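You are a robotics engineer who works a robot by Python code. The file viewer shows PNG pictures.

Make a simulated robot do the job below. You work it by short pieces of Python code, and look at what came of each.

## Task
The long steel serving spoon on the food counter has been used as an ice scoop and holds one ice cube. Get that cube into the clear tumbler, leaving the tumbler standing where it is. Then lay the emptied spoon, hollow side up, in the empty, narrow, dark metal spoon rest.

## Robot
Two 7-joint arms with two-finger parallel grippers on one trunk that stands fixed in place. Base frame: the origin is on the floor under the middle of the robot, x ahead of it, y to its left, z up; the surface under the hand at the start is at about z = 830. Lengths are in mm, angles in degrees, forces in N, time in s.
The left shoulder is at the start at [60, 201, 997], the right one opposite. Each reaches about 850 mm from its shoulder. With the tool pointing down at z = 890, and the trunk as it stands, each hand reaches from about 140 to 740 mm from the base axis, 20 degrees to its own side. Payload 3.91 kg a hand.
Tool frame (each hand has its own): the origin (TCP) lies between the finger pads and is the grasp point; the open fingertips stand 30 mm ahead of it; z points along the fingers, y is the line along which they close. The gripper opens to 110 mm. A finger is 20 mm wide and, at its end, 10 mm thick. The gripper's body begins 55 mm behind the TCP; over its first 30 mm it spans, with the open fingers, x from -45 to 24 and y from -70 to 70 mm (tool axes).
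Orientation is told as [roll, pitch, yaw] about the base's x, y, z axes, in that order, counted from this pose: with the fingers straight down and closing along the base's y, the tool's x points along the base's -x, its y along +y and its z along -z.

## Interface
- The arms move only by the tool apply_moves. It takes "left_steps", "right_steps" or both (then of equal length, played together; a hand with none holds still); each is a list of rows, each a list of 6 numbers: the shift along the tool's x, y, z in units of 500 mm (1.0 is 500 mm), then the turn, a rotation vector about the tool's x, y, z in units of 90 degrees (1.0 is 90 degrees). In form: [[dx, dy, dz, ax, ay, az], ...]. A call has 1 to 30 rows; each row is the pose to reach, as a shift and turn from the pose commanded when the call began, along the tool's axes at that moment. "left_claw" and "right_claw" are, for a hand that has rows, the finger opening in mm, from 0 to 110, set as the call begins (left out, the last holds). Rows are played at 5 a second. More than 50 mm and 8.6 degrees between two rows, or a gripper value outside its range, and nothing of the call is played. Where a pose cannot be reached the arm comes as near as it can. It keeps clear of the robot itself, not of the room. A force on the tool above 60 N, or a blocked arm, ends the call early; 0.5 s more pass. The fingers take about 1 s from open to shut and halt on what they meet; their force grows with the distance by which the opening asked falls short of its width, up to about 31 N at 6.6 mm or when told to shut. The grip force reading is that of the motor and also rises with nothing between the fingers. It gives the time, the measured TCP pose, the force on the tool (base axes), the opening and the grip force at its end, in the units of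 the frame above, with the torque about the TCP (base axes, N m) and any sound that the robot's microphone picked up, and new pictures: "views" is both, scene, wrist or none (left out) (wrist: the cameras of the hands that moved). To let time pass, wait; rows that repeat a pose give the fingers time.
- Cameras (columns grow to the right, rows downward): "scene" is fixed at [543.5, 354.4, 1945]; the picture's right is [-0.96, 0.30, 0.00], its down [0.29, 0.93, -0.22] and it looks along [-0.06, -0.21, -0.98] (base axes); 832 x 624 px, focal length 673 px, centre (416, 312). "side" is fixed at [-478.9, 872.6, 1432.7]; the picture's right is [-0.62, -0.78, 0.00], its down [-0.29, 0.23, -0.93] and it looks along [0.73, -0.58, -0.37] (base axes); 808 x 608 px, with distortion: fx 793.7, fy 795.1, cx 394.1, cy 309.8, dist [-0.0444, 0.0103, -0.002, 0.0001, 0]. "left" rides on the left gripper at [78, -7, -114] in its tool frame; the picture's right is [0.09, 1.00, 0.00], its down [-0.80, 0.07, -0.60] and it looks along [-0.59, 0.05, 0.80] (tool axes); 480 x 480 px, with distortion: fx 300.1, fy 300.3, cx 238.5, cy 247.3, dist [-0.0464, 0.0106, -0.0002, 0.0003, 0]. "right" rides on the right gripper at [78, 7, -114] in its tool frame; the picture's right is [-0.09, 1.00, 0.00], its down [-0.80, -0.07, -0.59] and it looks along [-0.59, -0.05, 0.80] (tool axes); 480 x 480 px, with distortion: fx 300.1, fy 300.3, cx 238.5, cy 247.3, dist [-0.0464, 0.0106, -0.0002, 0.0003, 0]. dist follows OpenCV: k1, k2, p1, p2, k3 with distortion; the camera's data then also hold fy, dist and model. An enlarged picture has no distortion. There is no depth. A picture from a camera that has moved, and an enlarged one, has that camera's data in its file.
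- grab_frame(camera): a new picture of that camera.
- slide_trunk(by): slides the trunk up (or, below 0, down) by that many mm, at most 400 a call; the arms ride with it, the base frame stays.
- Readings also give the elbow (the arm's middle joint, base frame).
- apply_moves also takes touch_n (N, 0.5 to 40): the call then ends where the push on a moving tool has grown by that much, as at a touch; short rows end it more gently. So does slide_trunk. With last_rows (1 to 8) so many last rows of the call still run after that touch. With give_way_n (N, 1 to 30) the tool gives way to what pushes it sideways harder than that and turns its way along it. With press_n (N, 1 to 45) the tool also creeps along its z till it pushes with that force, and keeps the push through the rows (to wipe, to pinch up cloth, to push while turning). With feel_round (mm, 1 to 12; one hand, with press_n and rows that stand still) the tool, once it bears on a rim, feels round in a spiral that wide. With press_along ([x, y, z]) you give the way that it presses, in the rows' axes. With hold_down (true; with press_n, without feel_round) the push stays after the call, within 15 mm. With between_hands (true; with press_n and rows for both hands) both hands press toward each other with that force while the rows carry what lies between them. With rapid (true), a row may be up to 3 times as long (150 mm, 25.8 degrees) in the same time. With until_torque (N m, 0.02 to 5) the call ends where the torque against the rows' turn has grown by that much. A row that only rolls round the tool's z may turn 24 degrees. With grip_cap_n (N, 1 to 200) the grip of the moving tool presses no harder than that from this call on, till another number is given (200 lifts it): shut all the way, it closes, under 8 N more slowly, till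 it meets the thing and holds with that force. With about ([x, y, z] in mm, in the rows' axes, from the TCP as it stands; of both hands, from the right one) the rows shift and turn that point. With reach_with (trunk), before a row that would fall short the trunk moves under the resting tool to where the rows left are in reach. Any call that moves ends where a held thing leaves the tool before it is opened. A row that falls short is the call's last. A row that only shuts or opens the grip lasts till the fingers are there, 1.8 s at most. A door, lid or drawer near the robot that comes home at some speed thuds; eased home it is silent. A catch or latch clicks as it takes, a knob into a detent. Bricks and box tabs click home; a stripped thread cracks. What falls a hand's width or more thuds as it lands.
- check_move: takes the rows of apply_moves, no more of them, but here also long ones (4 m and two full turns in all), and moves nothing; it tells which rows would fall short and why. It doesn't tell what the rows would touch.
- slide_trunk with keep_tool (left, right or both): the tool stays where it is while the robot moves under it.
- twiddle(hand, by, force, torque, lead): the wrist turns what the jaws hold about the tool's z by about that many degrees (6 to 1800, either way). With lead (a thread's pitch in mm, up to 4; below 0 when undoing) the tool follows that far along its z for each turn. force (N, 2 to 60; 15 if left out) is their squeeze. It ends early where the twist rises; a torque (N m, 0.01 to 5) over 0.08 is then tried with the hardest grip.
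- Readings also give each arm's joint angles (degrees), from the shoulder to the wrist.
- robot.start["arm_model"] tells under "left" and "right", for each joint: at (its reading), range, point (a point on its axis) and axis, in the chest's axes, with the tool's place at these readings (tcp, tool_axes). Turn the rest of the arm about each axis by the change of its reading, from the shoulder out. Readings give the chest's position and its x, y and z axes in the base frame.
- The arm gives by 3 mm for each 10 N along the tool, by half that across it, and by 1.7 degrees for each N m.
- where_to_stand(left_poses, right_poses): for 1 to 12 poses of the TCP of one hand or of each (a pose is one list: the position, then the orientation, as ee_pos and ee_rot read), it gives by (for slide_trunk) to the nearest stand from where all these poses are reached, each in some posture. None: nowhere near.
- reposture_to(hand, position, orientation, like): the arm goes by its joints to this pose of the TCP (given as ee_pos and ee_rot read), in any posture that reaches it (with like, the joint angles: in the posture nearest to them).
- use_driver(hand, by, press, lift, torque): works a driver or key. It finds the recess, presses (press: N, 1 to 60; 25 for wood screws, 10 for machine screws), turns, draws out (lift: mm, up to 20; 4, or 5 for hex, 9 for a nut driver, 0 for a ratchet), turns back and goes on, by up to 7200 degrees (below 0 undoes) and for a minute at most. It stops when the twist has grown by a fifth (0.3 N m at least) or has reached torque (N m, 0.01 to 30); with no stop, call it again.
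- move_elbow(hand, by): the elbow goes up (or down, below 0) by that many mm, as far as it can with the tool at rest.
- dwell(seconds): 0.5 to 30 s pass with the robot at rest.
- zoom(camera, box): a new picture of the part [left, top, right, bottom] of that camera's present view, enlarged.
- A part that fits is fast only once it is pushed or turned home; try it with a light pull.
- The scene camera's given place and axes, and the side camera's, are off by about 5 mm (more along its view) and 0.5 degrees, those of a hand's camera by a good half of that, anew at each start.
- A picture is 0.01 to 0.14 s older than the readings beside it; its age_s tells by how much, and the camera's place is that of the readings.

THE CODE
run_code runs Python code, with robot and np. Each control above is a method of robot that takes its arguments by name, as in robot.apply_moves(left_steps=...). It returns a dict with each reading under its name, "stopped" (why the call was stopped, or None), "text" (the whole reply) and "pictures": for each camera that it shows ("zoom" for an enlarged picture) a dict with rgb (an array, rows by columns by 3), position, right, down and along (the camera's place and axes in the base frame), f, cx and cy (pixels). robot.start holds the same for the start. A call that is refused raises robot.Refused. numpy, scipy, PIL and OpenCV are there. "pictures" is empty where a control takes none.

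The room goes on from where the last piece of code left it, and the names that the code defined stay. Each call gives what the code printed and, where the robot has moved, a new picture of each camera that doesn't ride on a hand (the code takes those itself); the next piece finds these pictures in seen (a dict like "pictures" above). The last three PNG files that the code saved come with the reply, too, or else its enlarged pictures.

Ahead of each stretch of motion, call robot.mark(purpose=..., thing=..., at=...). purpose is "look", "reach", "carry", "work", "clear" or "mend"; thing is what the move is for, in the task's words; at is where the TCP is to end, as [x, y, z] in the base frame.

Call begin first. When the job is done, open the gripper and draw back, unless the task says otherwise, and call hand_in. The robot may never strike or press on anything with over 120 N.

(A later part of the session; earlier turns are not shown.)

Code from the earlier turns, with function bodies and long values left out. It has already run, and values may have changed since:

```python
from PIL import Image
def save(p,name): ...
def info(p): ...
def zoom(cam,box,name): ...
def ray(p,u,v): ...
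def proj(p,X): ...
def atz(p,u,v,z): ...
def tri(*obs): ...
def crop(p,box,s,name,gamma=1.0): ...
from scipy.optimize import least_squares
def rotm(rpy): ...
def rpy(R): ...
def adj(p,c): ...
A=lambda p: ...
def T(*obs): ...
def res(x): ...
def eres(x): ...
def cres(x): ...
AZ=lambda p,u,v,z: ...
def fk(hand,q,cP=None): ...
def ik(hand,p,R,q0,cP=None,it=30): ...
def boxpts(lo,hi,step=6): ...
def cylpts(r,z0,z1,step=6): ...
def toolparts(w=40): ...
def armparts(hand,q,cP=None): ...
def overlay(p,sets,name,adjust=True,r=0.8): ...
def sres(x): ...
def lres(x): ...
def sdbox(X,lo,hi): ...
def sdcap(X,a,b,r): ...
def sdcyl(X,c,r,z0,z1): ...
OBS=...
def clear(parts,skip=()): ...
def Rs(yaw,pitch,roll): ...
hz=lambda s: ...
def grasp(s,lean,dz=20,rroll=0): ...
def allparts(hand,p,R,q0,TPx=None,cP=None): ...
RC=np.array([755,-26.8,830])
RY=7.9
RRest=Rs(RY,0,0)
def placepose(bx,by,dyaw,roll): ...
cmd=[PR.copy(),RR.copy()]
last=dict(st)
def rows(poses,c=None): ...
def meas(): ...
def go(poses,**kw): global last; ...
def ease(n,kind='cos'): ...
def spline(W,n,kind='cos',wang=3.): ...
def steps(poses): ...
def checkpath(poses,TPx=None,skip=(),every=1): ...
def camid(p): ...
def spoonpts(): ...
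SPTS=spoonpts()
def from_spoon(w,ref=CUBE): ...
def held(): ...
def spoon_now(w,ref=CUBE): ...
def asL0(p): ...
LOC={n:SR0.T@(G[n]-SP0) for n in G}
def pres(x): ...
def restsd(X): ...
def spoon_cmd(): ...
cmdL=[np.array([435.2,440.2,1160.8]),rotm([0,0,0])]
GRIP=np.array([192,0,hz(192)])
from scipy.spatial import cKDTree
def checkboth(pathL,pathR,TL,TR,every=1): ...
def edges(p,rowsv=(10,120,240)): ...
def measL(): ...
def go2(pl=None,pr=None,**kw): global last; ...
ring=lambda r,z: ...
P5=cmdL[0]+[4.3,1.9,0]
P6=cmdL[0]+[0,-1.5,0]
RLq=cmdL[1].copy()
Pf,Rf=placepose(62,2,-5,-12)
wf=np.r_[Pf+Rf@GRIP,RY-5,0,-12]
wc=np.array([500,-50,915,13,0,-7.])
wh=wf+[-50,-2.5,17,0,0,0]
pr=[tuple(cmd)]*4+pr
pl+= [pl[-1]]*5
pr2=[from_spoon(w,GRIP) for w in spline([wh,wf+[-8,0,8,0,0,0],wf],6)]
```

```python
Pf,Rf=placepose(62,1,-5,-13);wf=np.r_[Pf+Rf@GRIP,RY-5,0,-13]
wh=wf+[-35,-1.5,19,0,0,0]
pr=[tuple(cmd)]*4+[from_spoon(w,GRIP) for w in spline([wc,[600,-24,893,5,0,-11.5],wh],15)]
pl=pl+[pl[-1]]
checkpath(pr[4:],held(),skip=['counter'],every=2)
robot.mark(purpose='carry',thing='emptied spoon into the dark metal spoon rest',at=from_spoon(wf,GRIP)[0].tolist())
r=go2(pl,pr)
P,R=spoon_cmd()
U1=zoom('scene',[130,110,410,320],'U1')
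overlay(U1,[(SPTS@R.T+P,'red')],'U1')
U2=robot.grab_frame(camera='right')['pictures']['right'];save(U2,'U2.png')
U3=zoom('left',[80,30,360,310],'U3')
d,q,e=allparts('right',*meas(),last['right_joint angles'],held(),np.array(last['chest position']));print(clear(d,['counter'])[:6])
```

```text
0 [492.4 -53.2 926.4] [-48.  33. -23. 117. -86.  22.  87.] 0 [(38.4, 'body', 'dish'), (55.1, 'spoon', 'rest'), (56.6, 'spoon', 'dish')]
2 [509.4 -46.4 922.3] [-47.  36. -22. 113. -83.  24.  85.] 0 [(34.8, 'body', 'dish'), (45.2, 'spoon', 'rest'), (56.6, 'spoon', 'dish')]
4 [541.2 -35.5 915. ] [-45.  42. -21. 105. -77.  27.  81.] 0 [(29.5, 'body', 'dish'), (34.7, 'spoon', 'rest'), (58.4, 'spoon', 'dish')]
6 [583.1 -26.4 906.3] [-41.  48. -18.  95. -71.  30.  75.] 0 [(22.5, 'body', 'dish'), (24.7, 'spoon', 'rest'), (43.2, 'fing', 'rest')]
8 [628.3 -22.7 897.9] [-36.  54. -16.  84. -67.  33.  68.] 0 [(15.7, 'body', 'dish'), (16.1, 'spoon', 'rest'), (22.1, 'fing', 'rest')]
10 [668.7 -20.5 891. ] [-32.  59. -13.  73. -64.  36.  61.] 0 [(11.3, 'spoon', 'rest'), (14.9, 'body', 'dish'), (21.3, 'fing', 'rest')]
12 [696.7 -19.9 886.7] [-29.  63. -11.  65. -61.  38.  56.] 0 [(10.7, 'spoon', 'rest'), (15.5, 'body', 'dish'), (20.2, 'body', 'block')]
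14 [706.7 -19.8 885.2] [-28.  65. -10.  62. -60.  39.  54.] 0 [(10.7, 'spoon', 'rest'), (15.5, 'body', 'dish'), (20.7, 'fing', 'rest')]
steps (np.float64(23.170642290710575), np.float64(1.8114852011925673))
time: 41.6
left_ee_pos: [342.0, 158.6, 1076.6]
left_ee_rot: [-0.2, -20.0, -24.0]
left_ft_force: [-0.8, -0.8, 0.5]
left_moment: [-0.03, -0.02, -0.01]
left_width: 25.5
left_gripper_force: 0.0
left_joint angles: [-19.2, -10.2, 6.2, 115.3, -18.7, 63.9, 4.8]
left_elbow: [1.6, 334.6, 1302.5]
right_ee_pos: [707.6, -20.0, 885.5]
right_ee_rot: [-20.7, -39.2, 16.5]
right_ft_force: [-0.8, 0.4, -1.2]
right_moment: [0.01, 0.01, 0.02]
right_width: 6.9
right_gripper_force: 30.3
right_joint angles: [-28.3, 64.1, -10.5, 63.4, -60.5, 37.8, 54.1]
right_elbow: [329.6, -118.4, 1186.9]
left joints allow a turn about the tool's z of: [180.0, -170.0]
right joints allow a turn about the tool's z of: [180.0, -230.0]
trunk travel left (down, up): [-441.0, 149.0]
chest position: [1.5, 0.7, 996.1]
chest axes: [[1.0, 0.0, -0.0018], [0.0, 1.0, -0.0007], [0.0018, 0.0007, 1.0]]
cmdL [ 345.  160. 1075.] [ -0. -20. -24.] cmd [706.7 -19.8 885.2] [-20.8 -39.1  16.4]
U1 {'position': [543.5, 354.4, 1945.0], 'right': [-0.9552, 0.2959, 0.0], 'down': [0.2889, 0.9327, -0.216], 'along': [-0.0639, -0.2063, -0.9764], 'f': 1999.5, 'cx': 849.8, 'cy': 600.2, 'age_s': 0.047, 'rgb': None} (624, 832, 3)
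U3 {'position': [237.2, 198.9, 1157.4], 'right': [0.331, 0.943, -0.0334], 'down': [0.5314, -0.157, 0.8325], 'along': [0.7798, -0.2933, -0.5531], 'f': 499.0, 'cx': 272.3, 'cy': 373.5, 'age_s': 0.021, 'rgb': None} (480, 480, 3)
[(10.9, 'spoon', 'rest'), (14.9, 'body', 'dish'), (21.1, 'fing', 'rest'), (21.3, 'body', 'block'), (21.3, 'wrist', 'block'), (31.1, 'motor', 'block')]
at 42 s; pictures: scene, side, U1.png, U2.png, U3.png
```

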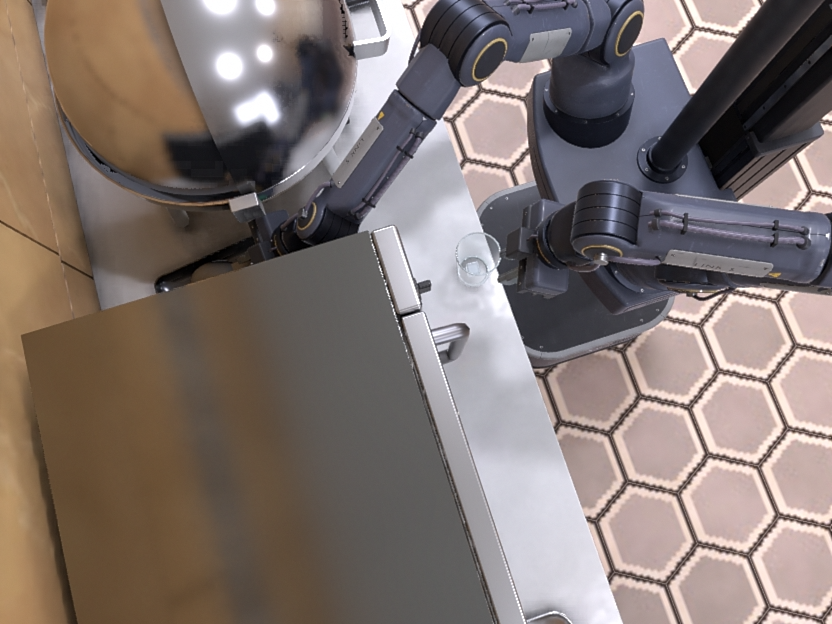

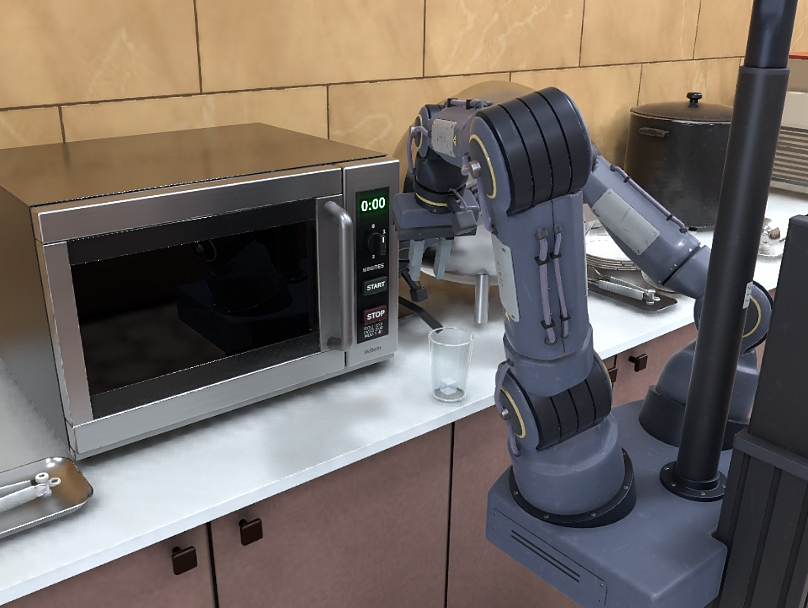

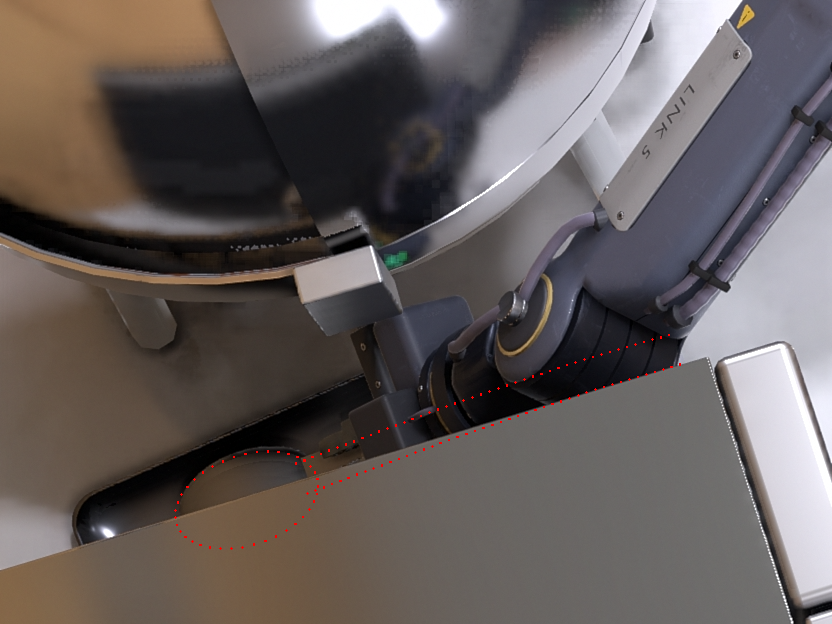

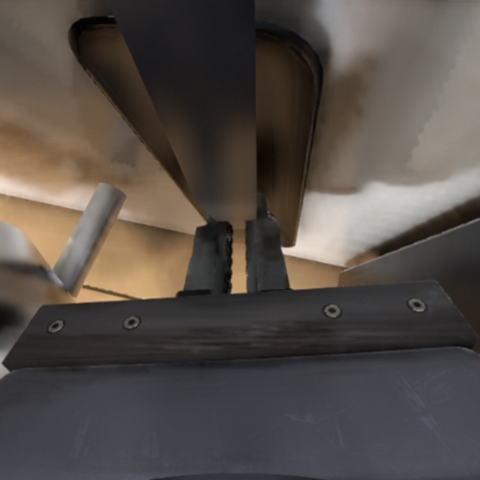

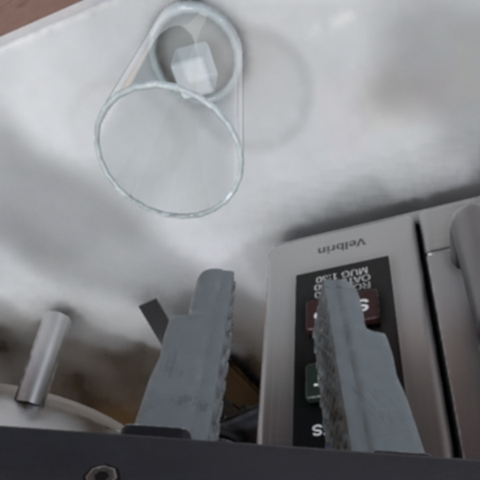

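```python
def restring(z=15.5,hl=125,hw=41.5,rr=18):
    P=[]
    for cx,cy,a0 in [(1,1,0),(-1,1,90),(-1,-1,180),(1,-1,270)]:
        for a in np.radians(np.linspace(a0,a0+90,6)): P.append([cx*(hl-rr)+rr*np.cos(a),cy*(hw-rr)+rr*np.sin(a),z])
    P+=[[x,y,z] for x in np.linspace(-hl+rr,hl-rr,22) for y in(-hw,hw)]+[[x,y,z] for x in(-hl,hl) for y in np.linspace(-hw+rr,hw-rr,6)]
    return np.array(P)@RRest.T+RC
U4=zoom('right',[50,0,350,300],'U4')
U4=dict(U4);U4['rgb']=(255*(U4['rgb']/255.)**0.6).astype(np.uint8)
overlay(U4,[(restring(),'red'),(SPTS@R.T+P,'lime')],'U4');Image.open('U4.png').resize((900,900),Image.BICUBIC).save('U4.png')
overlay(U1,[(restring(),'red'),(SPTS@Rf.T+Pf,'lime')],'o1')
U5=zoom('side',[360,255,490,353],'U5');overlay(U5,[(restring(),'red'),(SPTS@R.T+P,'lime')],'U5')
```

```text
U4 {'position': [572.1, -10.0, 916.9], 'right': [0.0135, 0.976, -0.2171], 'down': [0.1999, 0.21, 0.957], 'along': [0.9798, -0.0563, -0.1922], 'f': 462.5, 'cx': 302.6, 'cy': 396.7, 'age_s': 0.03, 'rgb': None} (480, 480, 3)
U5 {'position': [-478.9, 872.6, 1432.7], 'right': [-0.6223, -0.7828, 0.0], 'down': [-0.2872, 0.2283, -0.9303], 'along': [0.7282, -0.5789, -0.3669], 'f': 4928.6, 'cx': 211.6, 'cy': 340.2, 'age_s': 0.071, 'rgb': None} (609, 808, 3)
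at 42 s; pictures: U4.png, o1.png, U5.png
```

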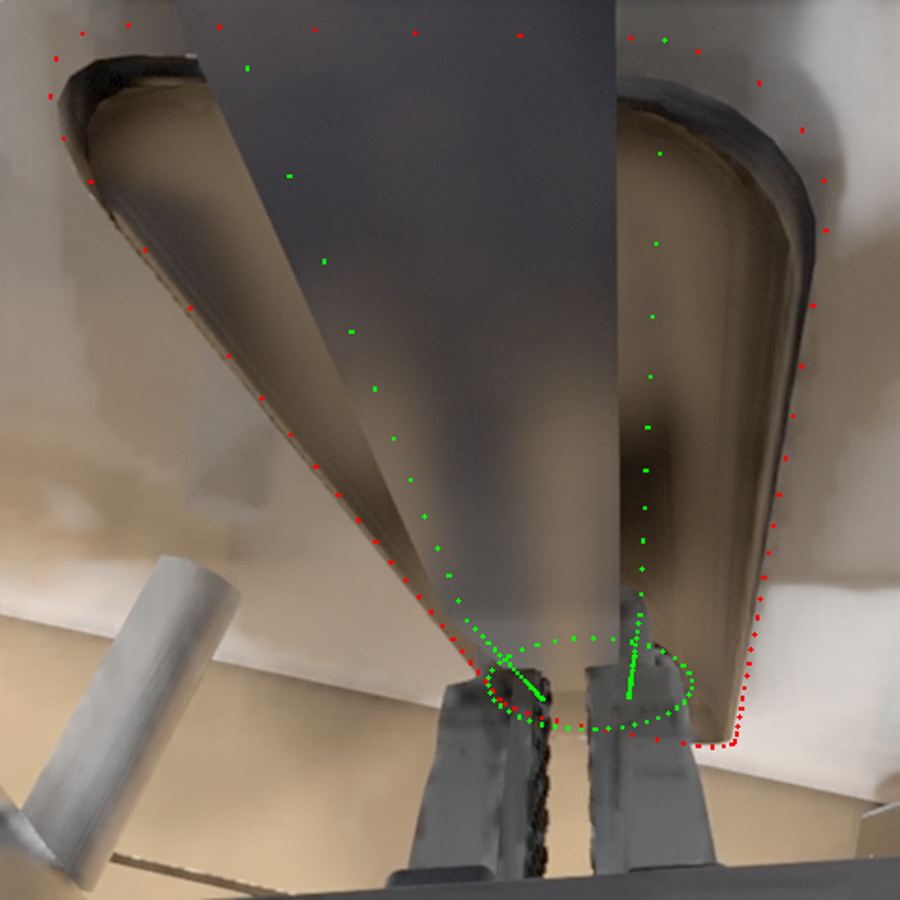

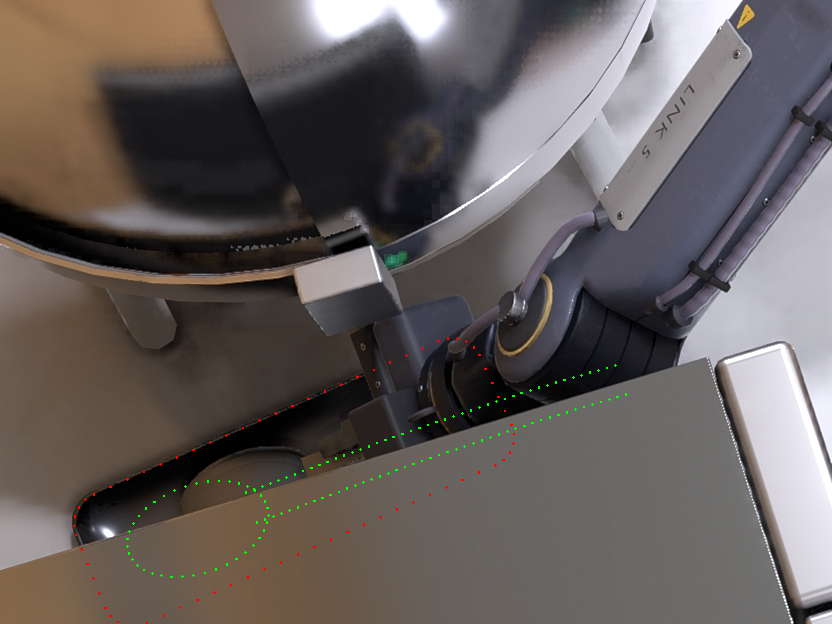

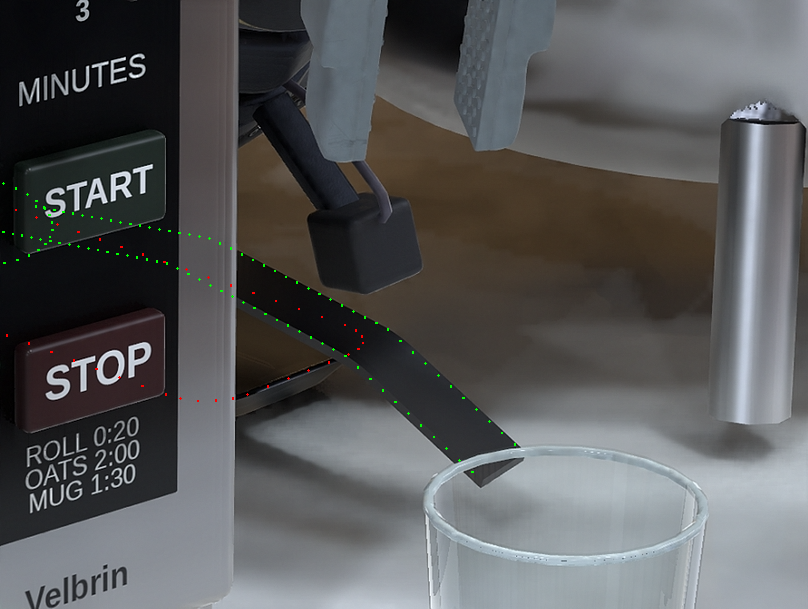

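```python
pr2=[from_spoon(w,GRIP) for w in spline([wh,wf+[-5,0,9,0,0,0],wf+[0,0,0.3,0,0,0]],9)]
checkpath(pr2,held(),skip=['counter'],every=2)
r=go(pr2,touch_n=3)
P,R=spoon_cmd()
U1=zoom('scene',[130,170,350,335],'U1');overlay(U1,[(restring(),'red'),(SPTS@R.T+P,'lime')],'U1')
U2=robot.grab_frame(camera='right')['pictures']['right'];save(U2,'U2.png')
U5=zoom('side',[360,275,490,373],'U5');overlay(U5,[(restring(),'red'),(SPTS@R.T+P,'lime')],'U5')
print(edges(robot.zoom(camera='right',box=[120,60,360,300])['pictures']['zoom']))
```

```text
0 [708.3 -19.7 885.2] [-28.  65. -10.  62. -60.  39.  53.] 0 [(10.7, 'spoon', 'rest'), (15.5, 'body', 'dish'), (20.8, 'fing', 'rest')]
2 [719.  -19.  883.8] [-27.  67.  -9.  58. -59.  39.  51.] 0 [(10.4, 'spoon', 'rest'), (16.0, 'body', 'dish'), (17.5, 'wrist', 'block')]
4 [731.8 -18.4 878.7] [-25.  69.  -8.  54. -58.  40.  48.] 0 [(7.7, 'spoon', 'rest'), (14.3, 'fing', 'rest'), (15.9, 'wrist', 'block')]
6 [739.6 -18.3 871.4] [-25.  71.  -8.  51. -58.  41.  47.] 0 [(2.9, 'spoon', 'rest'), (6.9, 'fing', 'rest'), (16.5, 'j6', 'block')]
8 [741.7 -18.3 866.5] [-24.  72.  -8.  50. -58.  40.  47.] 0 [(-1.5, 'spoon', 'rest'), (2.1, 'fing', 'rest'), (15.1, 'j6', 'block')]
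steps (np.float64(7.05398063015919), np.float64(1.1244958915987365e-15))
time: 44.3
right_ee_pos: [739.7, -17.9, 869.9]
right_ee_rot: [-20.8, -39.6, 16.5]
right_ft_force: [-0.1, 0.0, 0.6]
right_moment: [0.03, -0.06, -0.01]
right_width: 6.9
right_gripper_force: 31.0
right_joint angles: [-25.1, 70.4, -8.5, 52.6, -58.3, 39.3, 48.6]
right_elbow: [348.5, -114.2, 1151.9]
right joints allow a turn about the tool's z of: [170.0, -220.0]
trunk travel left (down, up): [-441.0, 149.0]
chest position: [1.5, 0.7, 996.1]
chest axes: [[1.0, 0.0, -0.0018], [0.0, 1.0, -0.0007], [0.0018, 0.0007, 1.0]]
stopped in row 9 (right hand): the force on the tool changed by as much as was asked; the commanded pose now lies on the row's line, as far along as the tool got
cmd [739.7 -17.9 869.9] [-20.8 -39.6  16.5]
U1 {'position': [543.5, 354.4, 1945.0], 'right': [-0.9552, 0.2959, 0.0], 'down': [0.2889, 0.9327, -0.216], 'along': [-0.0639, -0.2063, -0.9764], 'f': 2544.8, 'cx': 1081.6, 'cy': 537.0, 'age_s': 0.063, 'rgb': None} (624, 832, 3)
U5 {'position': [-478.9, 872.6, 1432.7], 'right': [-0.6223, -0.7828, 0.0], 'down': [-0.2872, 0.2283, -0.9303], 'along': [0.7282, -0.5789, -0.3669], 'f': 4928.6, 'cx': 211.6, 'cy': 216.2, 'age_s': 0.087, 'rgb': None} (609, 808, 3)
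[(31.2, 270.1), (79.7, 271.2), (53.3, 202.7)]
at 44 s; pictures: scene, side, U1.png, U2.png, U5.png
```

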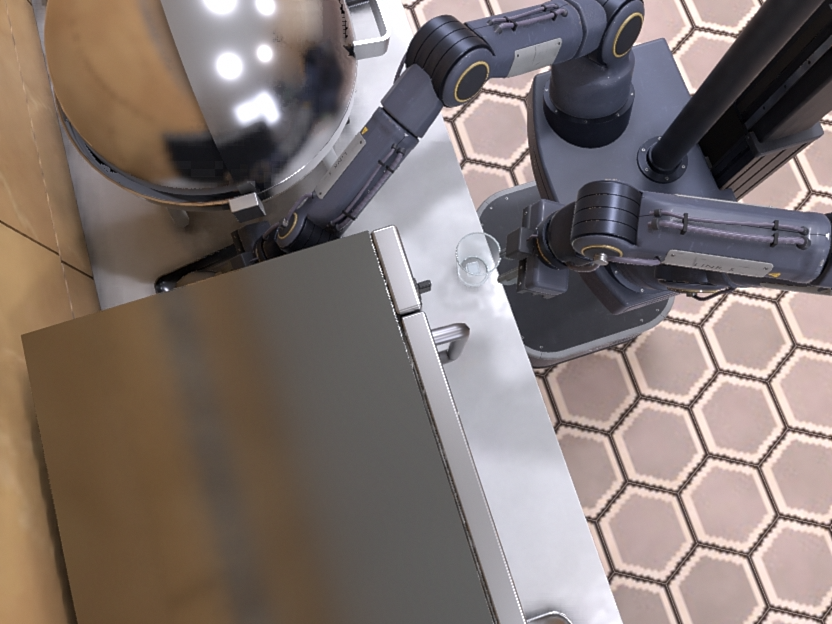

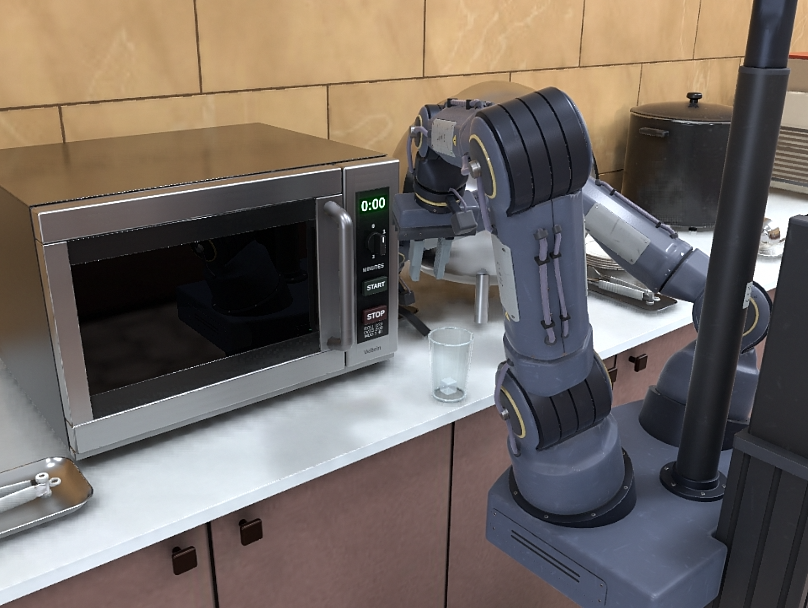

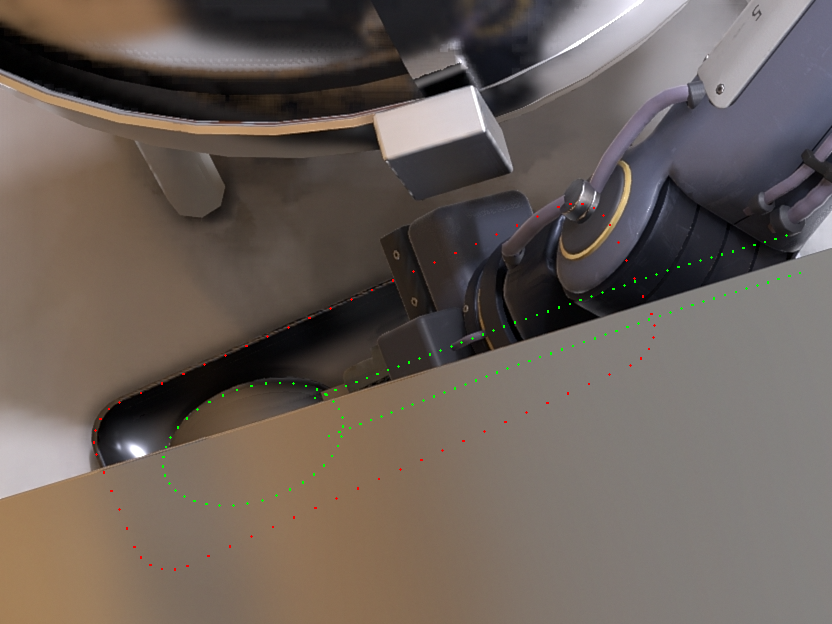

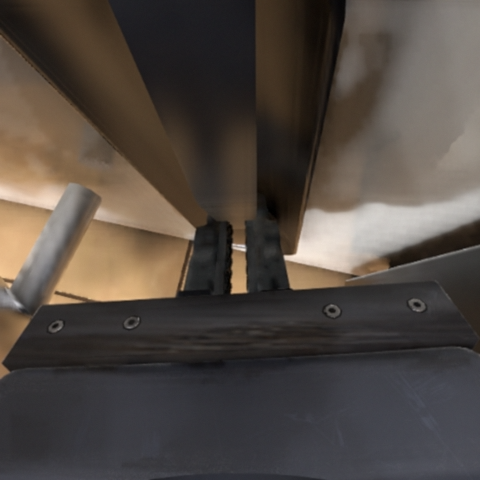

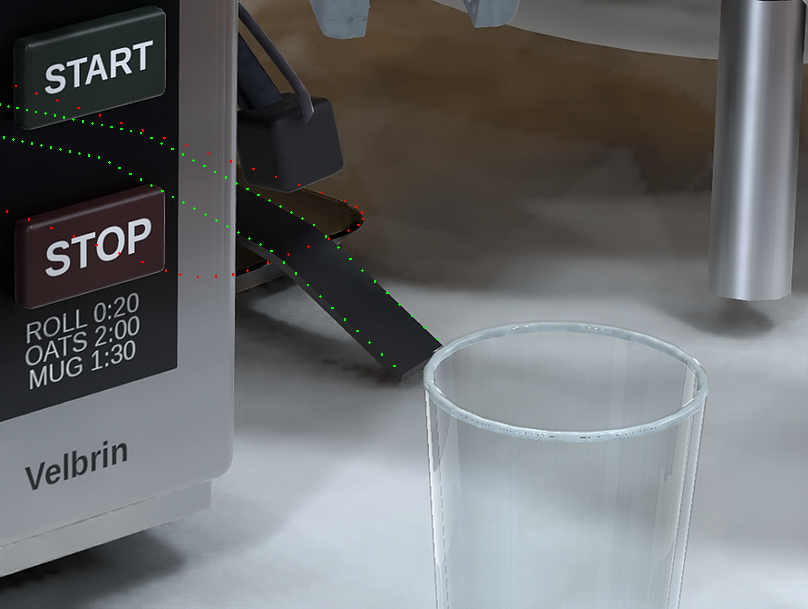

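```python
robot.mark(purpose='clear',thing='emptied spoon in the spoon rest',at=[450,-70,1050])
Ps,Rsp=spoon_cmd()
r=go([(cmd[0]+[0,0,0.3],cmd[1]),(cmd[0]+[0,0,0.8],cmd[1]),(cmd[0]+[0,0,2],cmd[1])],right_claw=30)
U1=zoom('scene',[130,170,350,335],'U1');overlay(U1,[(restring(),'red'),(SPTS@Rsp.T+Ps,'lime')],'U1')
U2=robot.grab_frame(camera='right')['pictures']['right'];crop(U2,(0,0,480,320),2,'U2',0.6)
U5=zoom('side',[360,275,490,373],'U5');overlay(U5,[(restring(),'red'),(SPTS@Rsp.T+Ps,'lime')],'U5')
spt=cKDTree(np.vstack([SPTS,SPTS*[1,0,1]])@Rsp.T+Ps-[0,0,3]);OBS['spoon']=lambda X:spt.query(X)[0]
e0=rpy(cmd[1]);p0=cmd[0]
Wo=[np.r_[p0,e0],np.r_[p0+[-25,2,17],e0],np.r_[p0+[-75,3,31],e0],np.r_[p0+[-160,5,58],e0],[470,-45,1020,-8,-28,12]]
po=[(w[:3],rotm(w[3:])) for w in spline(Wo,18)]
checkpath(po,toolparts(30),skip=['counter'])
checkboth([tuple(cmdL)]*len(po),po,toolparts(25),toolparts(30),3)
```

```text
time: 45.5
right_ee_pos: [739.9, -19.1, 871.3]
right_ee_rot: [-20.5, -39.1, 16.4]
right_ft_force: [-0.2, 1.2, -0.1]
right_moment: [0.02, -0.01, -0.02]
right_width: 29.9
right_gripper_force: 0.1
right_joint angles: [-24.7, 70.4, -7.8, 51.9, -57.7, 40.0, 47.4]
right_elbow: [348.6, -115.1, 1147.4]
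right joints allow a turn about the tool's z of: [170.0, -220.0]
trunk travel left (down, up): [-441.0, 149.0]
chest position: [1.5, 0.7, 996.1]
chest axes: [[1.0, 0.0, -0.0018], [0.0, 1.0, -0.0007], [0.0018, 0.0007, 1.0]]
cmd [739.7 -17.9 871.9] [-20.8 -39.6  16.5]
U1 {'position': [543.5, 354.4, 1945.0], 'right': [-0.9552, 0.2959, 0.0], 'down': [0.2889, 0.9327, -0.216], 'along': [-0.0639, -0.2063, -0.9764], 'f': 2544.8, 'cx': 1081.6, 'cy': 537.0, 'age_s': 0.064, 'rgb': None} (624, 832, 3)
U5 {'position': [-478.9, 872.6, 1432.7], 'right': [-0.6223, -0.7828, 0.0], 'down': [-0.2872, 0.2283, -0.9303], 'along': [0.7282, -0.5789, -0.3669], 'f': 4928.6, 'cx': 211.6, 'cy': 216.2, 'age_s': 0.088, 'rgb': None} (609, 808, 3)
0 [737.8 -17.7 873.6] [-25.  70.  -8.  52. -58.  40.  48.] 0 [(1.8, 'fing', 'spoon'), (4.6, 'fing', 'rest'), (17.3, 'wrist', 'block')]
1 [731.9 -17.1 878.3] [-26.  69.  -9.  54. -58.  40.  49.] 0 [(1.0, 'fing', 'spoon'), (6.8, 'fing', 'rest'), (17.4, 'wrist', 'block')]
2 [722.  -16.3 885.2] [-27.  67.  -9.  58. -59.  39.  51.] 0 [(1.0, 'fing', 'spoon'), (9.9, 'fing', 'rest'), (18.0, 'body', 'dish')]
3 [707.5 -15.7 891.6] [-29.  64. -10.  62. -60.  39.  53.] 0 [(1.0, 'fing', 'spoon'), (12.8, 'fing', 'rest'), (15.6, 'body', 'block')]
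4 [688.2 -15.3 897. ] [-31.  62. -12.  68. -61.  38.  57.] 0 [(2.5, 'fing', 'spoon'), (15.7, 'body', 'block'), (16.4, 'fing', 'rest')]
5 [665.3 -14.9 902.7] [-34.  58. -13.  74. -63.  37.  61.] 0 [(6.9, 'fing', 'spoon'), (17.3, 'body', 'dish'), (21.5, 'fing', 'rest')]
6 [640.  -14.2 909.8] [-37.  55. -15.  80. -64.  36.  65.] 0 [(16.7, 'fing', 'spoon'), (19.2, 'body', 'dish'), (28.6, 'fing', 'rest')]
7 [612.8 -13.4 917.6] [-40.  52. -16.  86. -66.  36.  68.] 0 [(24.3, 'body', 'dish'), (27.3, 'fing', 'spoon'), (29.0, 'body', 'mw')]
8 [586.6 -12.9 926.8] [-43.  49. -17.  91. -67.  36.  71.] 0 [(28.5, 'body', 'mw'), (31.1, 'body', 'dish'), (39.8, 'fing', 'spoon')]
9 [563.3 -13.6 938.3] [-45.  45. -17.  95. -67.  37.  73.] 0 [(29.4, 'body', 'mw'), (32.9, 'body', 'dish'), (48.3, 'j6', 'mw')]
10 [541.8 -16.6 951.4] [-46.  41. -16.  99. -65.  39.  71.] 0 [(33.5, 'body', 'mw'), (34.7, 'body', 'dish'), (55.8, 'fing', 'dish')]
11 [522.5 -21.2 965.4] [-46.  36. -14. 101. -62.  41.  67.] 0 [(38.4, 'body', 'dish'), (42.2, 'body', 'mw'), (55.5, 'fing', 'dish')]
12 [506.1 -26.8 979.5] [-45.  32. -12. 102. -57.  43.  62.] 0 [(40.8, 'body', 'dish'), (52.3, 'body', 'mw'), (55.0, 'fing', 'dish')]
13 [492.8 -32.5 992.6] [-44.  29. -10. 103. -53.  45.  57.] 0 [(44.7, 'body', 'dish'), (51.5, 'fing', 'dish'), (61.3, 'body', 'mw')]
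14 [ 482.7  -37.6 1003.9] [-42.  26.  -8. 103. -49.  47.  53.] 0 [(49.4, 'fing', 'dish'), (49.7, 'body', 'dish'), (69.3, 'body', 'mw')]
15 [ 475.6  -41.6 1012.6] [-41.  24.  -7. 103. -46.  49.  50.] 0 [(49.1, 'fing', 'dish'), (51.7, 'body', 'dish'), (75.8, 'body', 'mw')]
16 [ 471.4  -44.1 1018.1] [-40.  23.  -6. 103. -44.  50.  48.] 0 [(49.4, 'fing', 'dish'), (52.1, 'body', 'dish'), (79.9, 'body', 'mw')]
17 [ 470.  -45. 1020.] [-40.  22.  -6. 103. -43.  50.  47.] 0 [(49.6, 'fing', 'dish'), (52.2, 'body', 'dish'), (81.3, 'body', 'mw')]
steps (np.float64(28.25786305364677), np.float64(2.8175204955199074))
0 [ 345.  160. 1075.] [-19. -10.   6. 115. -19.  64.   4.] 0 arms 160.0 [(61.1, 'body', 'doorh'), (79.8, 'fing', 'doorh'), (83.9, 'fing', 'knob')]
3 [ 345.  160. 1075.] [-19. -10.   6. 115. -19.  64.   4.] 0 arms 152.0 [(61.1, 'body', 'doorh'), (79.8, 'fing', 'doorh'), (83.9, 'fing', 'knob')]
6 [ 345.  160. 1075.] [-19. -10.   6. 115. -19.  64.   4.] 0 arms 123.0 [(61.1, 'body', 'doorh'), (79.8, 'fing', 'doorh'), (83.9, 'fing', 'knob')]
9 [ 345.  160. 1075.] [-19. -10.   6. 115. -19.  64.   4.] 0 arms 87.0 [(61.1, 'body', 'doorh'), (79.8, 'fing', 'doorh'), (83.9, 'fing', 'knob')]
12 [ 345.  160. 1075.] [-19. -10.   6. 115. -19.  64.   4.] 0 arms 73.0 [(61.1, 'body', 'doorh'), (79.8, 'fing', 'doorh'), (83.9, 'fing', 'knob')]
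15 [ 345.  160. 1075.] [-19. -10.   6. 115. -19.  64.   4.] 0 arms 101.0 [(61.1, 'body', 'doorh'), (79.8, 'fing', 'doorh'), (83.9, 'fing', 'knob')]
17 [ 345.  160. 1075.] [-19. -10.   6. 115. -19.  64.   4.] 0 arms 109.0 [(61.1, 'body', 'doorh'), (79.8, 'fing', 'doorh'), (83.9, 'fing', 'knob')]
at 45 s; pictures: scene, side, U1.png, U2.png, U5.png
```

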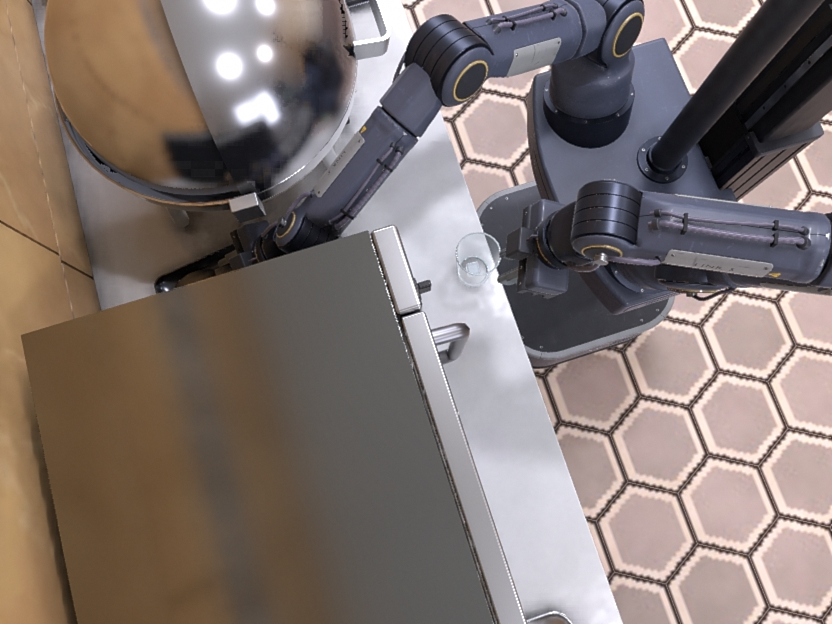

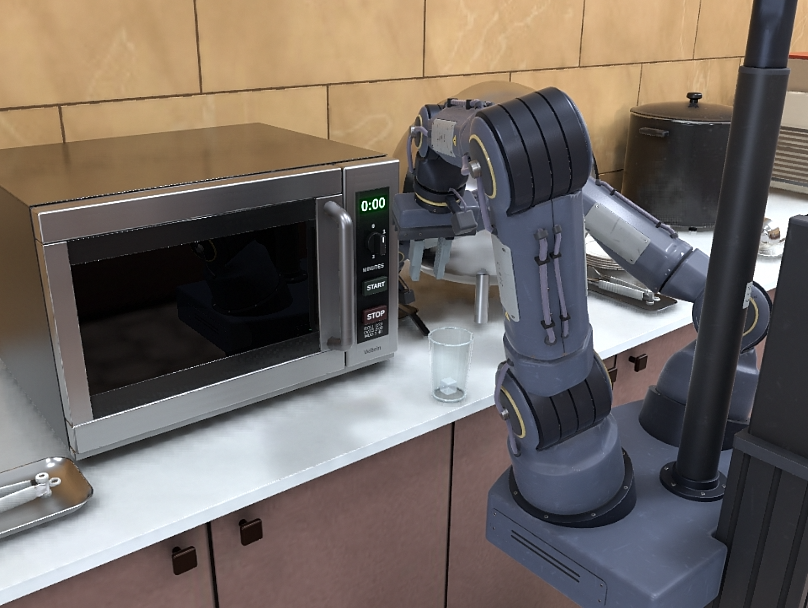

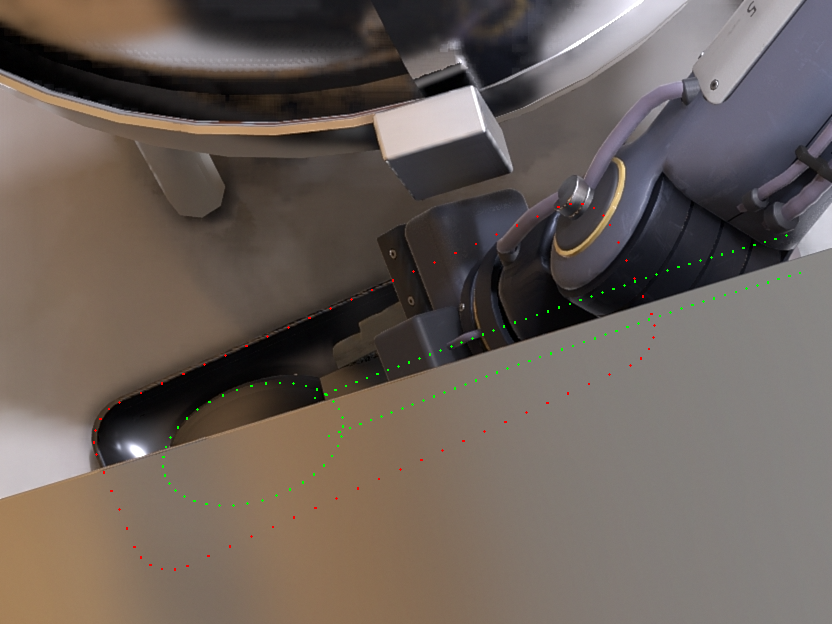

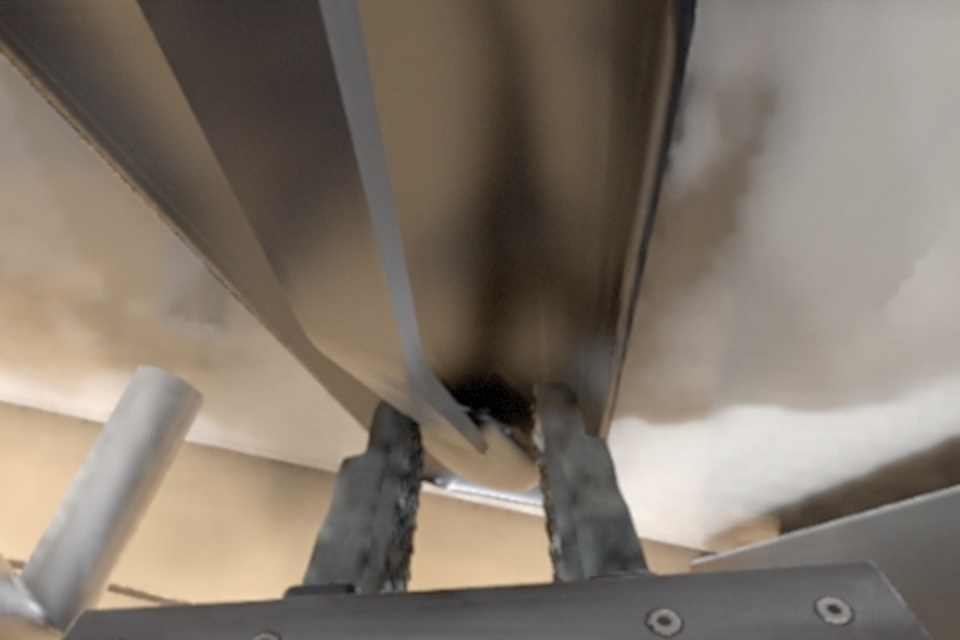

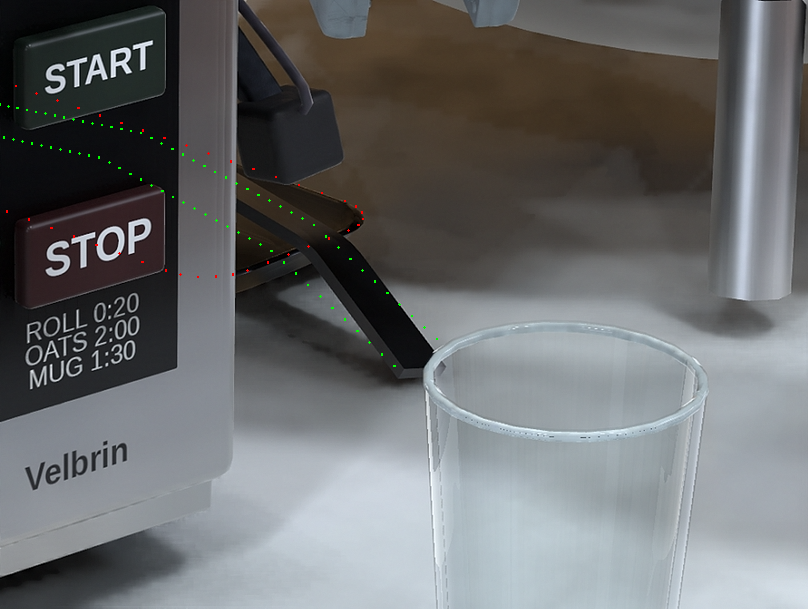

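```python
r=robot.grab_frame(camera='right');print(r['text'][:200]);U2=r['pictures']['right'];crop(U2,(0,0,480,320),2,'U2',0.6)
U5=zoom('side',[360,275,490,373],'U5');overlay(U5,[(restring(),'red'),(SPTS@Rsp.T+Ps,'lime')],'U5')
```

```text
taken
U5 {'position': [-478.9, 872.6, 1432.7], 'right': [-0.6223, -0.7828, 0.0], 'down': [-0.2872, 0.2283, -0.9303], 'along': [0.7282, -0.5789, -0.3669], 'f': 4928.6, 'cx': 211.6, 'cy': 216.2, 'age_s': 0.088, 'rgb': None} (609, 808, 3)
at 45 s; pictures: U2.png, U5.png
```

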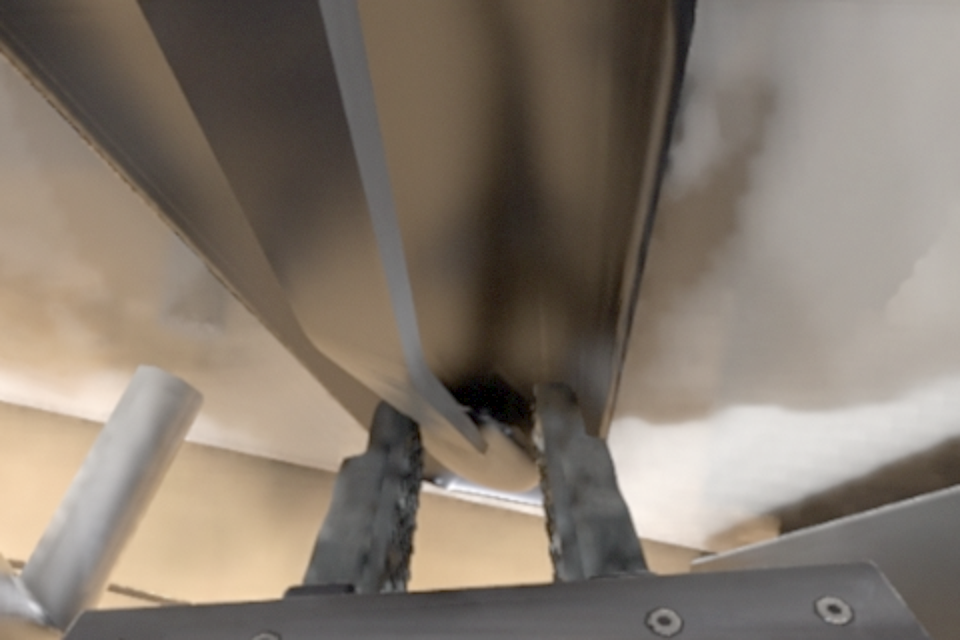

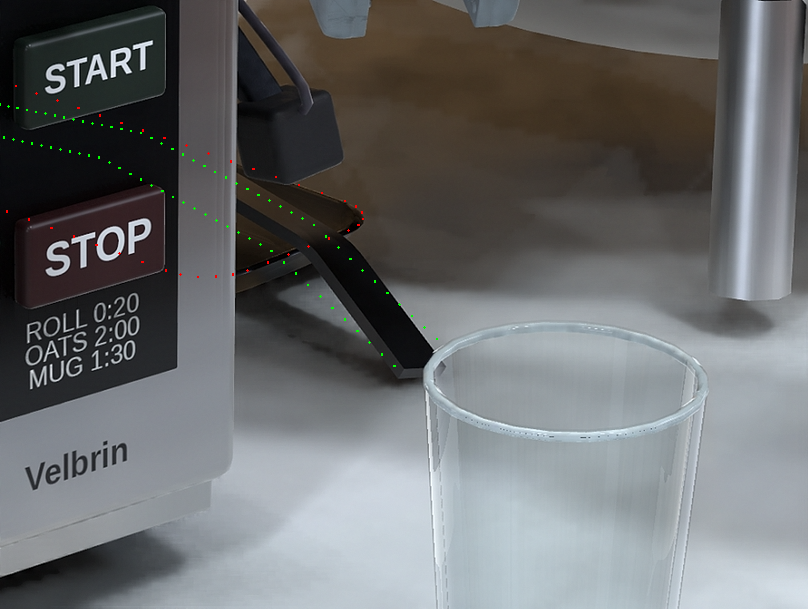

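```python
def edgeline(y,dz=1.7): return np.array([[s,y-s/221.5*1.2,hz(s)+dz] for s in np.linspace(0,221.5,400)])
def fitspoon(pobs,eobs,x0):
    def rs(x):
        R=Rs(*x[3:]);r=[]
        for n,p,u,v in pobs:
            o,d=ray(A(p),u,v);r+=list(np.cross(d,x[:3]+R@LOC[n]-o))
        for y,p,u,v in eobs:
            o,d=ray(A(p),u,v);r.append(np.linalg.norm(np.cross(edgeline(y)@R.T+x[:3]-o,d),axis=1).min())
        return r+[(x[2]-831.3)/0.5,(x[4]+0.6)/0.3]
    f=least_squares(rs,x0);return f.x,np.abs(f.fun).max()
print(fitspoon([('tailN',U5,402,368),('k1N',U5,318,248),('k1F',U5,348,237),('neckF',U1,320,378)],[(9,U5,240,201),(-9,U5,430,347),(-9,U1,355,366)],np.r_[Ps,3,-0.6,5]))
Wo=[np.r_[p0,e0],np.r_[p0+[-14,-1,19],e0],np.r_[p0+[-65,1,31],e0],np.r_[p0+[-160,5,58],e0],[470,-45,1020,-8,-28,12]]
po=[(w[:3],rotm(w[3:])) for w in spline(Wo,17)]
checkpath(po,toolparts(42),skip=['counter'])
print(robot.check_move(right_steps=rows(po))['text'])
```

```text
(array([555.3, -31.2, 831.2,   2.7,  -0.6,  15.3]), np.float64(2.590673217537983))
0 [738.3 -18.1 874.7] [-25.  70.  -8.  52. -58.  40.  48.] 0 [(0.4, 'fing', 'rest'), (6.2, 'fing', 'spoon'), (16.3, 'wrist', 'block')]
1 [733.8 -18.6 882.6] [-26.  69.  -8.  54. -58.  40.  48.] 0 [(4.0, 'fing', 'spoon'), (5.7, 'fing', 'rest'), (13.6, 'wrist', 'block')]
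2 [724.9 -18.9 891.3] [-27.  67.  -9.  57. -58.  40.  49.] 0 [(3.1, 'fing', 'spoon'), (11.1, 'fing', 'rest'), (11.9, 'wrist', 'block')]
3 [708.8 -18.5 896.5] [-28.  64. -10.  62. -59.  39.  52.] 0 [(4.2, 'fing', 'spoon'), (10.7, 'body', 'block'), (13.5, 'body', 'dish')]
4 [685.3 -17.4 900.6] [-31.  61. -12.  69. -61.  38.  57.] 0 [(5.6, 'fing', 'spoon'), (14.5, 'body', 'dish'), (15.3, 'body', 'block')]
5 [659.6 -16.2 906.6] [-34.  57. -14.  75. -63.  37.  61.] 0 [(11.4, 'fing', 'spoon'), (15.5, 'body', 'dish'), (24.0, 'fing', 'rest')]
6 [631.1 -14.7 913.5] [-38.  54. -15.  82. -65.  36.  66.] 0 [(19.6, 'body', 'dish'), (21.6, 'fing', 'spoon'), (30.3, 'body', 'mw')]
7 [601.9 -13.4 921.7] [-41.  50. -17.  88. -66.  36.  70.] 0 [(26.9, 'body', 'dish'), (28.9, 'body', 'mw'), (32.7, 'fing', 'spoon')]
8 [575.3 -12.9 931.9] [-44.  47. -17.  93. -67.  37.  72.] 0 [(28.5, 'body', 'mw'), (32.6, 'body', 'dish'), (43.1, 'j6', 'mw')]
9 [551.4 -14.9 944.6] [-46.  43. -17.  97. -66.  38.  72.] 0 [(31.2, 'body', 'mw'), (33.7, 'body', 'dish'), (49.8, 'fing', 'dish')]
10 [529.7 -19.2 959.1] [-46.  38. -15. 100. -63.  40.  69.] 0 [(37.2, 'body', 'dish'), (38.0, 'body', 'mw'), (50.4, 'fing', 'dish')]
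11 [511.1 -24.8 974.3] [-45.  34. -12. 102. -59.  42.  64.] 0 [(40.0, 'body', 'dish'), (49.0, 'body', 'mw'), (49.9, 'fing', 'dish')]
12 [496.  -30.9 988.9] [-44.  30. -10. 103. -54.  45.  58.] 0 [(43.4, 'body', 'dish'), (47.6, 'fing', 'dish'), (59.0, 'body', 'mw')]
13 [ 484.4  -36.6 1001.6] [-42.  26.  -8. 103. -49.  47.  54.] 0 [(44.6, 'fing', 'dish'), (48.6, 'body', 'dish'), (67.8, 'body', 'mw')]
14 [ 476.3  -41.1 1011.6] [-41.  24.  -7. 103. -46.  49.  50.] 0 [(44.0, 'fing', 'dish'), (51.6, 'body', 'dish'), (75.1, 'body', 'mw')]
15 [ 471.6  -44.  1017.8] [-40.  23.  -6. 103. -44.  50.  48.] 0 [(44.4, 'fing', 'dish'), (52.0, 'body', 'dish'), (79.7, 'body', 'mw')]
16 [ 470.  -45. 1020.] [-40.  22.  -5. 103. -43.  50.  47.] 0 [(44.6, 'fing', 'dish'), (52.2, 'body', 'dish'), (81.3, 'body', 'mw')]
steps (np.float64(30.284495640169112), np.float64(3.0311431736393355))
every row is in reach
at 45 s; pictures: scene, side
```

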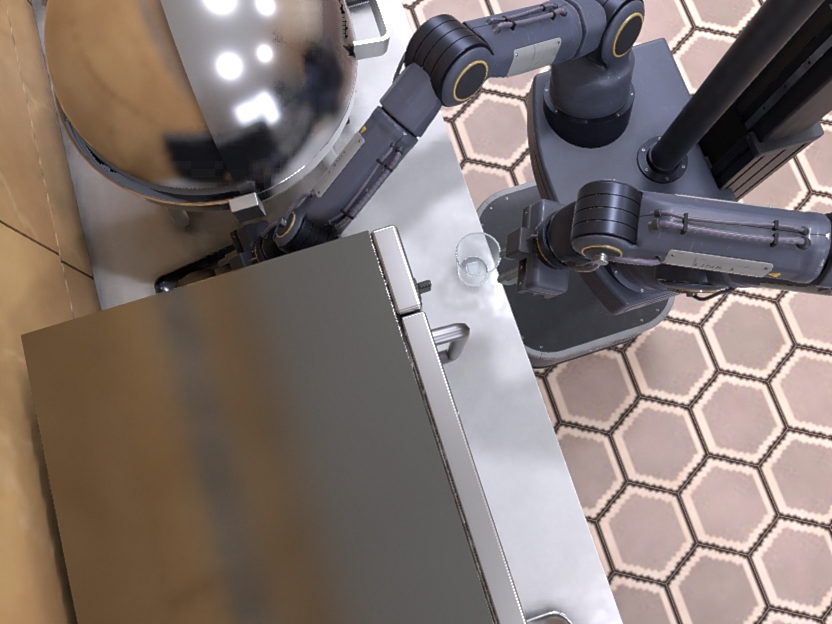

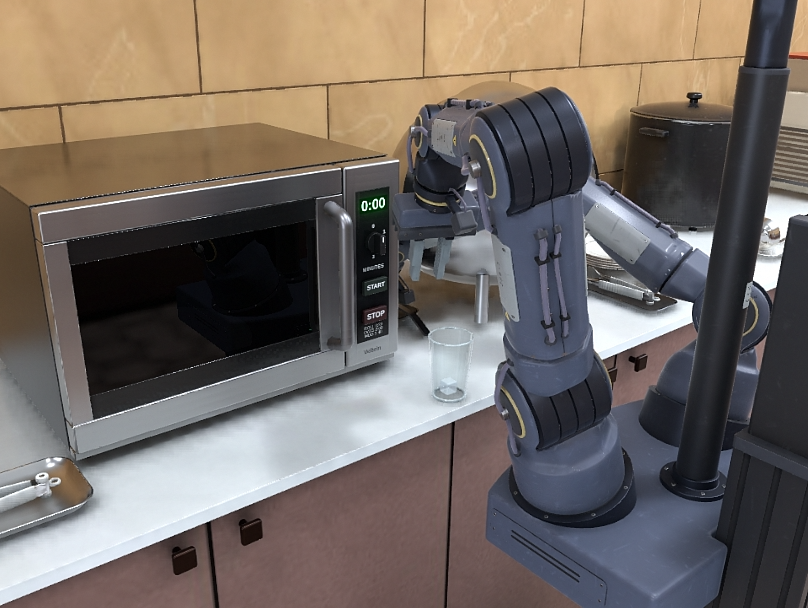

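```python
po=[(w[:3],rotm(w[3:])) for w in spline([np.r_[p0,e0],np.r_[p0+[-16,0,18],e0],np.r_[p0+[-58,1.5,29],e0]],7)]
r=go(po,right_claw=42)
U2=robot.grab_frame(camera='right')['pictures']['right'];crop(U2,(0,0,480,320),2,'U2',0.6)
U5=zoom('side',[360,275,490,373],'U5')
U1=zoom('scene',[130,170,350,335],'U1')
```

```text
time: 47.3
right_ee_pos: [682.6, -16.9, 901.5]
right_ee_rot: [-20.5, -39.1, 16.5]
right_ft_force: [-0.2, 0.0, 0.7]
right_moment: [0.01, -0.03, -0.04]
right_width: 41.9
right_gripper_force: 0.0
right_joint angles: [-31.4, 59.9, -12.0, 69.6, -60.5, 37.5, 56.6]
right_elbow: [310.2, -116.6, 1207.7]
right joints allow a turn about the tool's z of: [180.0, -230.0]
trunk travel left (down, up): [-441.0, 149.0]
chest position: [1.4, 0.7, 996.1]
chest axes: [[1.0, 0.0, -0.0017], [0.0, 1.0, -0.0007], [0.0017, 0.0007, 1.0]]
cmd [681.7 -16.4 900.9] [-20.8 -39.6  16.5]
U5 {'position': [-478.9, 872.6, 1432.7], 'right': [-0.6223, -0.7828, 0.0], 'down': [-0.2872, 0.2283, -0.9303], 'along': [0.7282, -0.5789, -0.3669], 'f': 4928.6, 'cx': 211.6, 'cy': 216.2, 'age_s': 0.059, 'rgb': None} (609, 808, 3)
U1 {'position': [543.5, 354.4, 1945.0], 'right': [-0.9552, 0.2959, 0.0], 'down': [0.2889, 0.9327, -0.216], 'along': [-0.0639, -0.2063, -0.9764], 'f': 2544.8, 'cx': 1081.6, 'cy': 537.0, 'age_s': 0.035, 'rgb': None} (624, 832, 3)
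at 47 s; pictures: scene, side, U2.png, U5.png, U1.png
```

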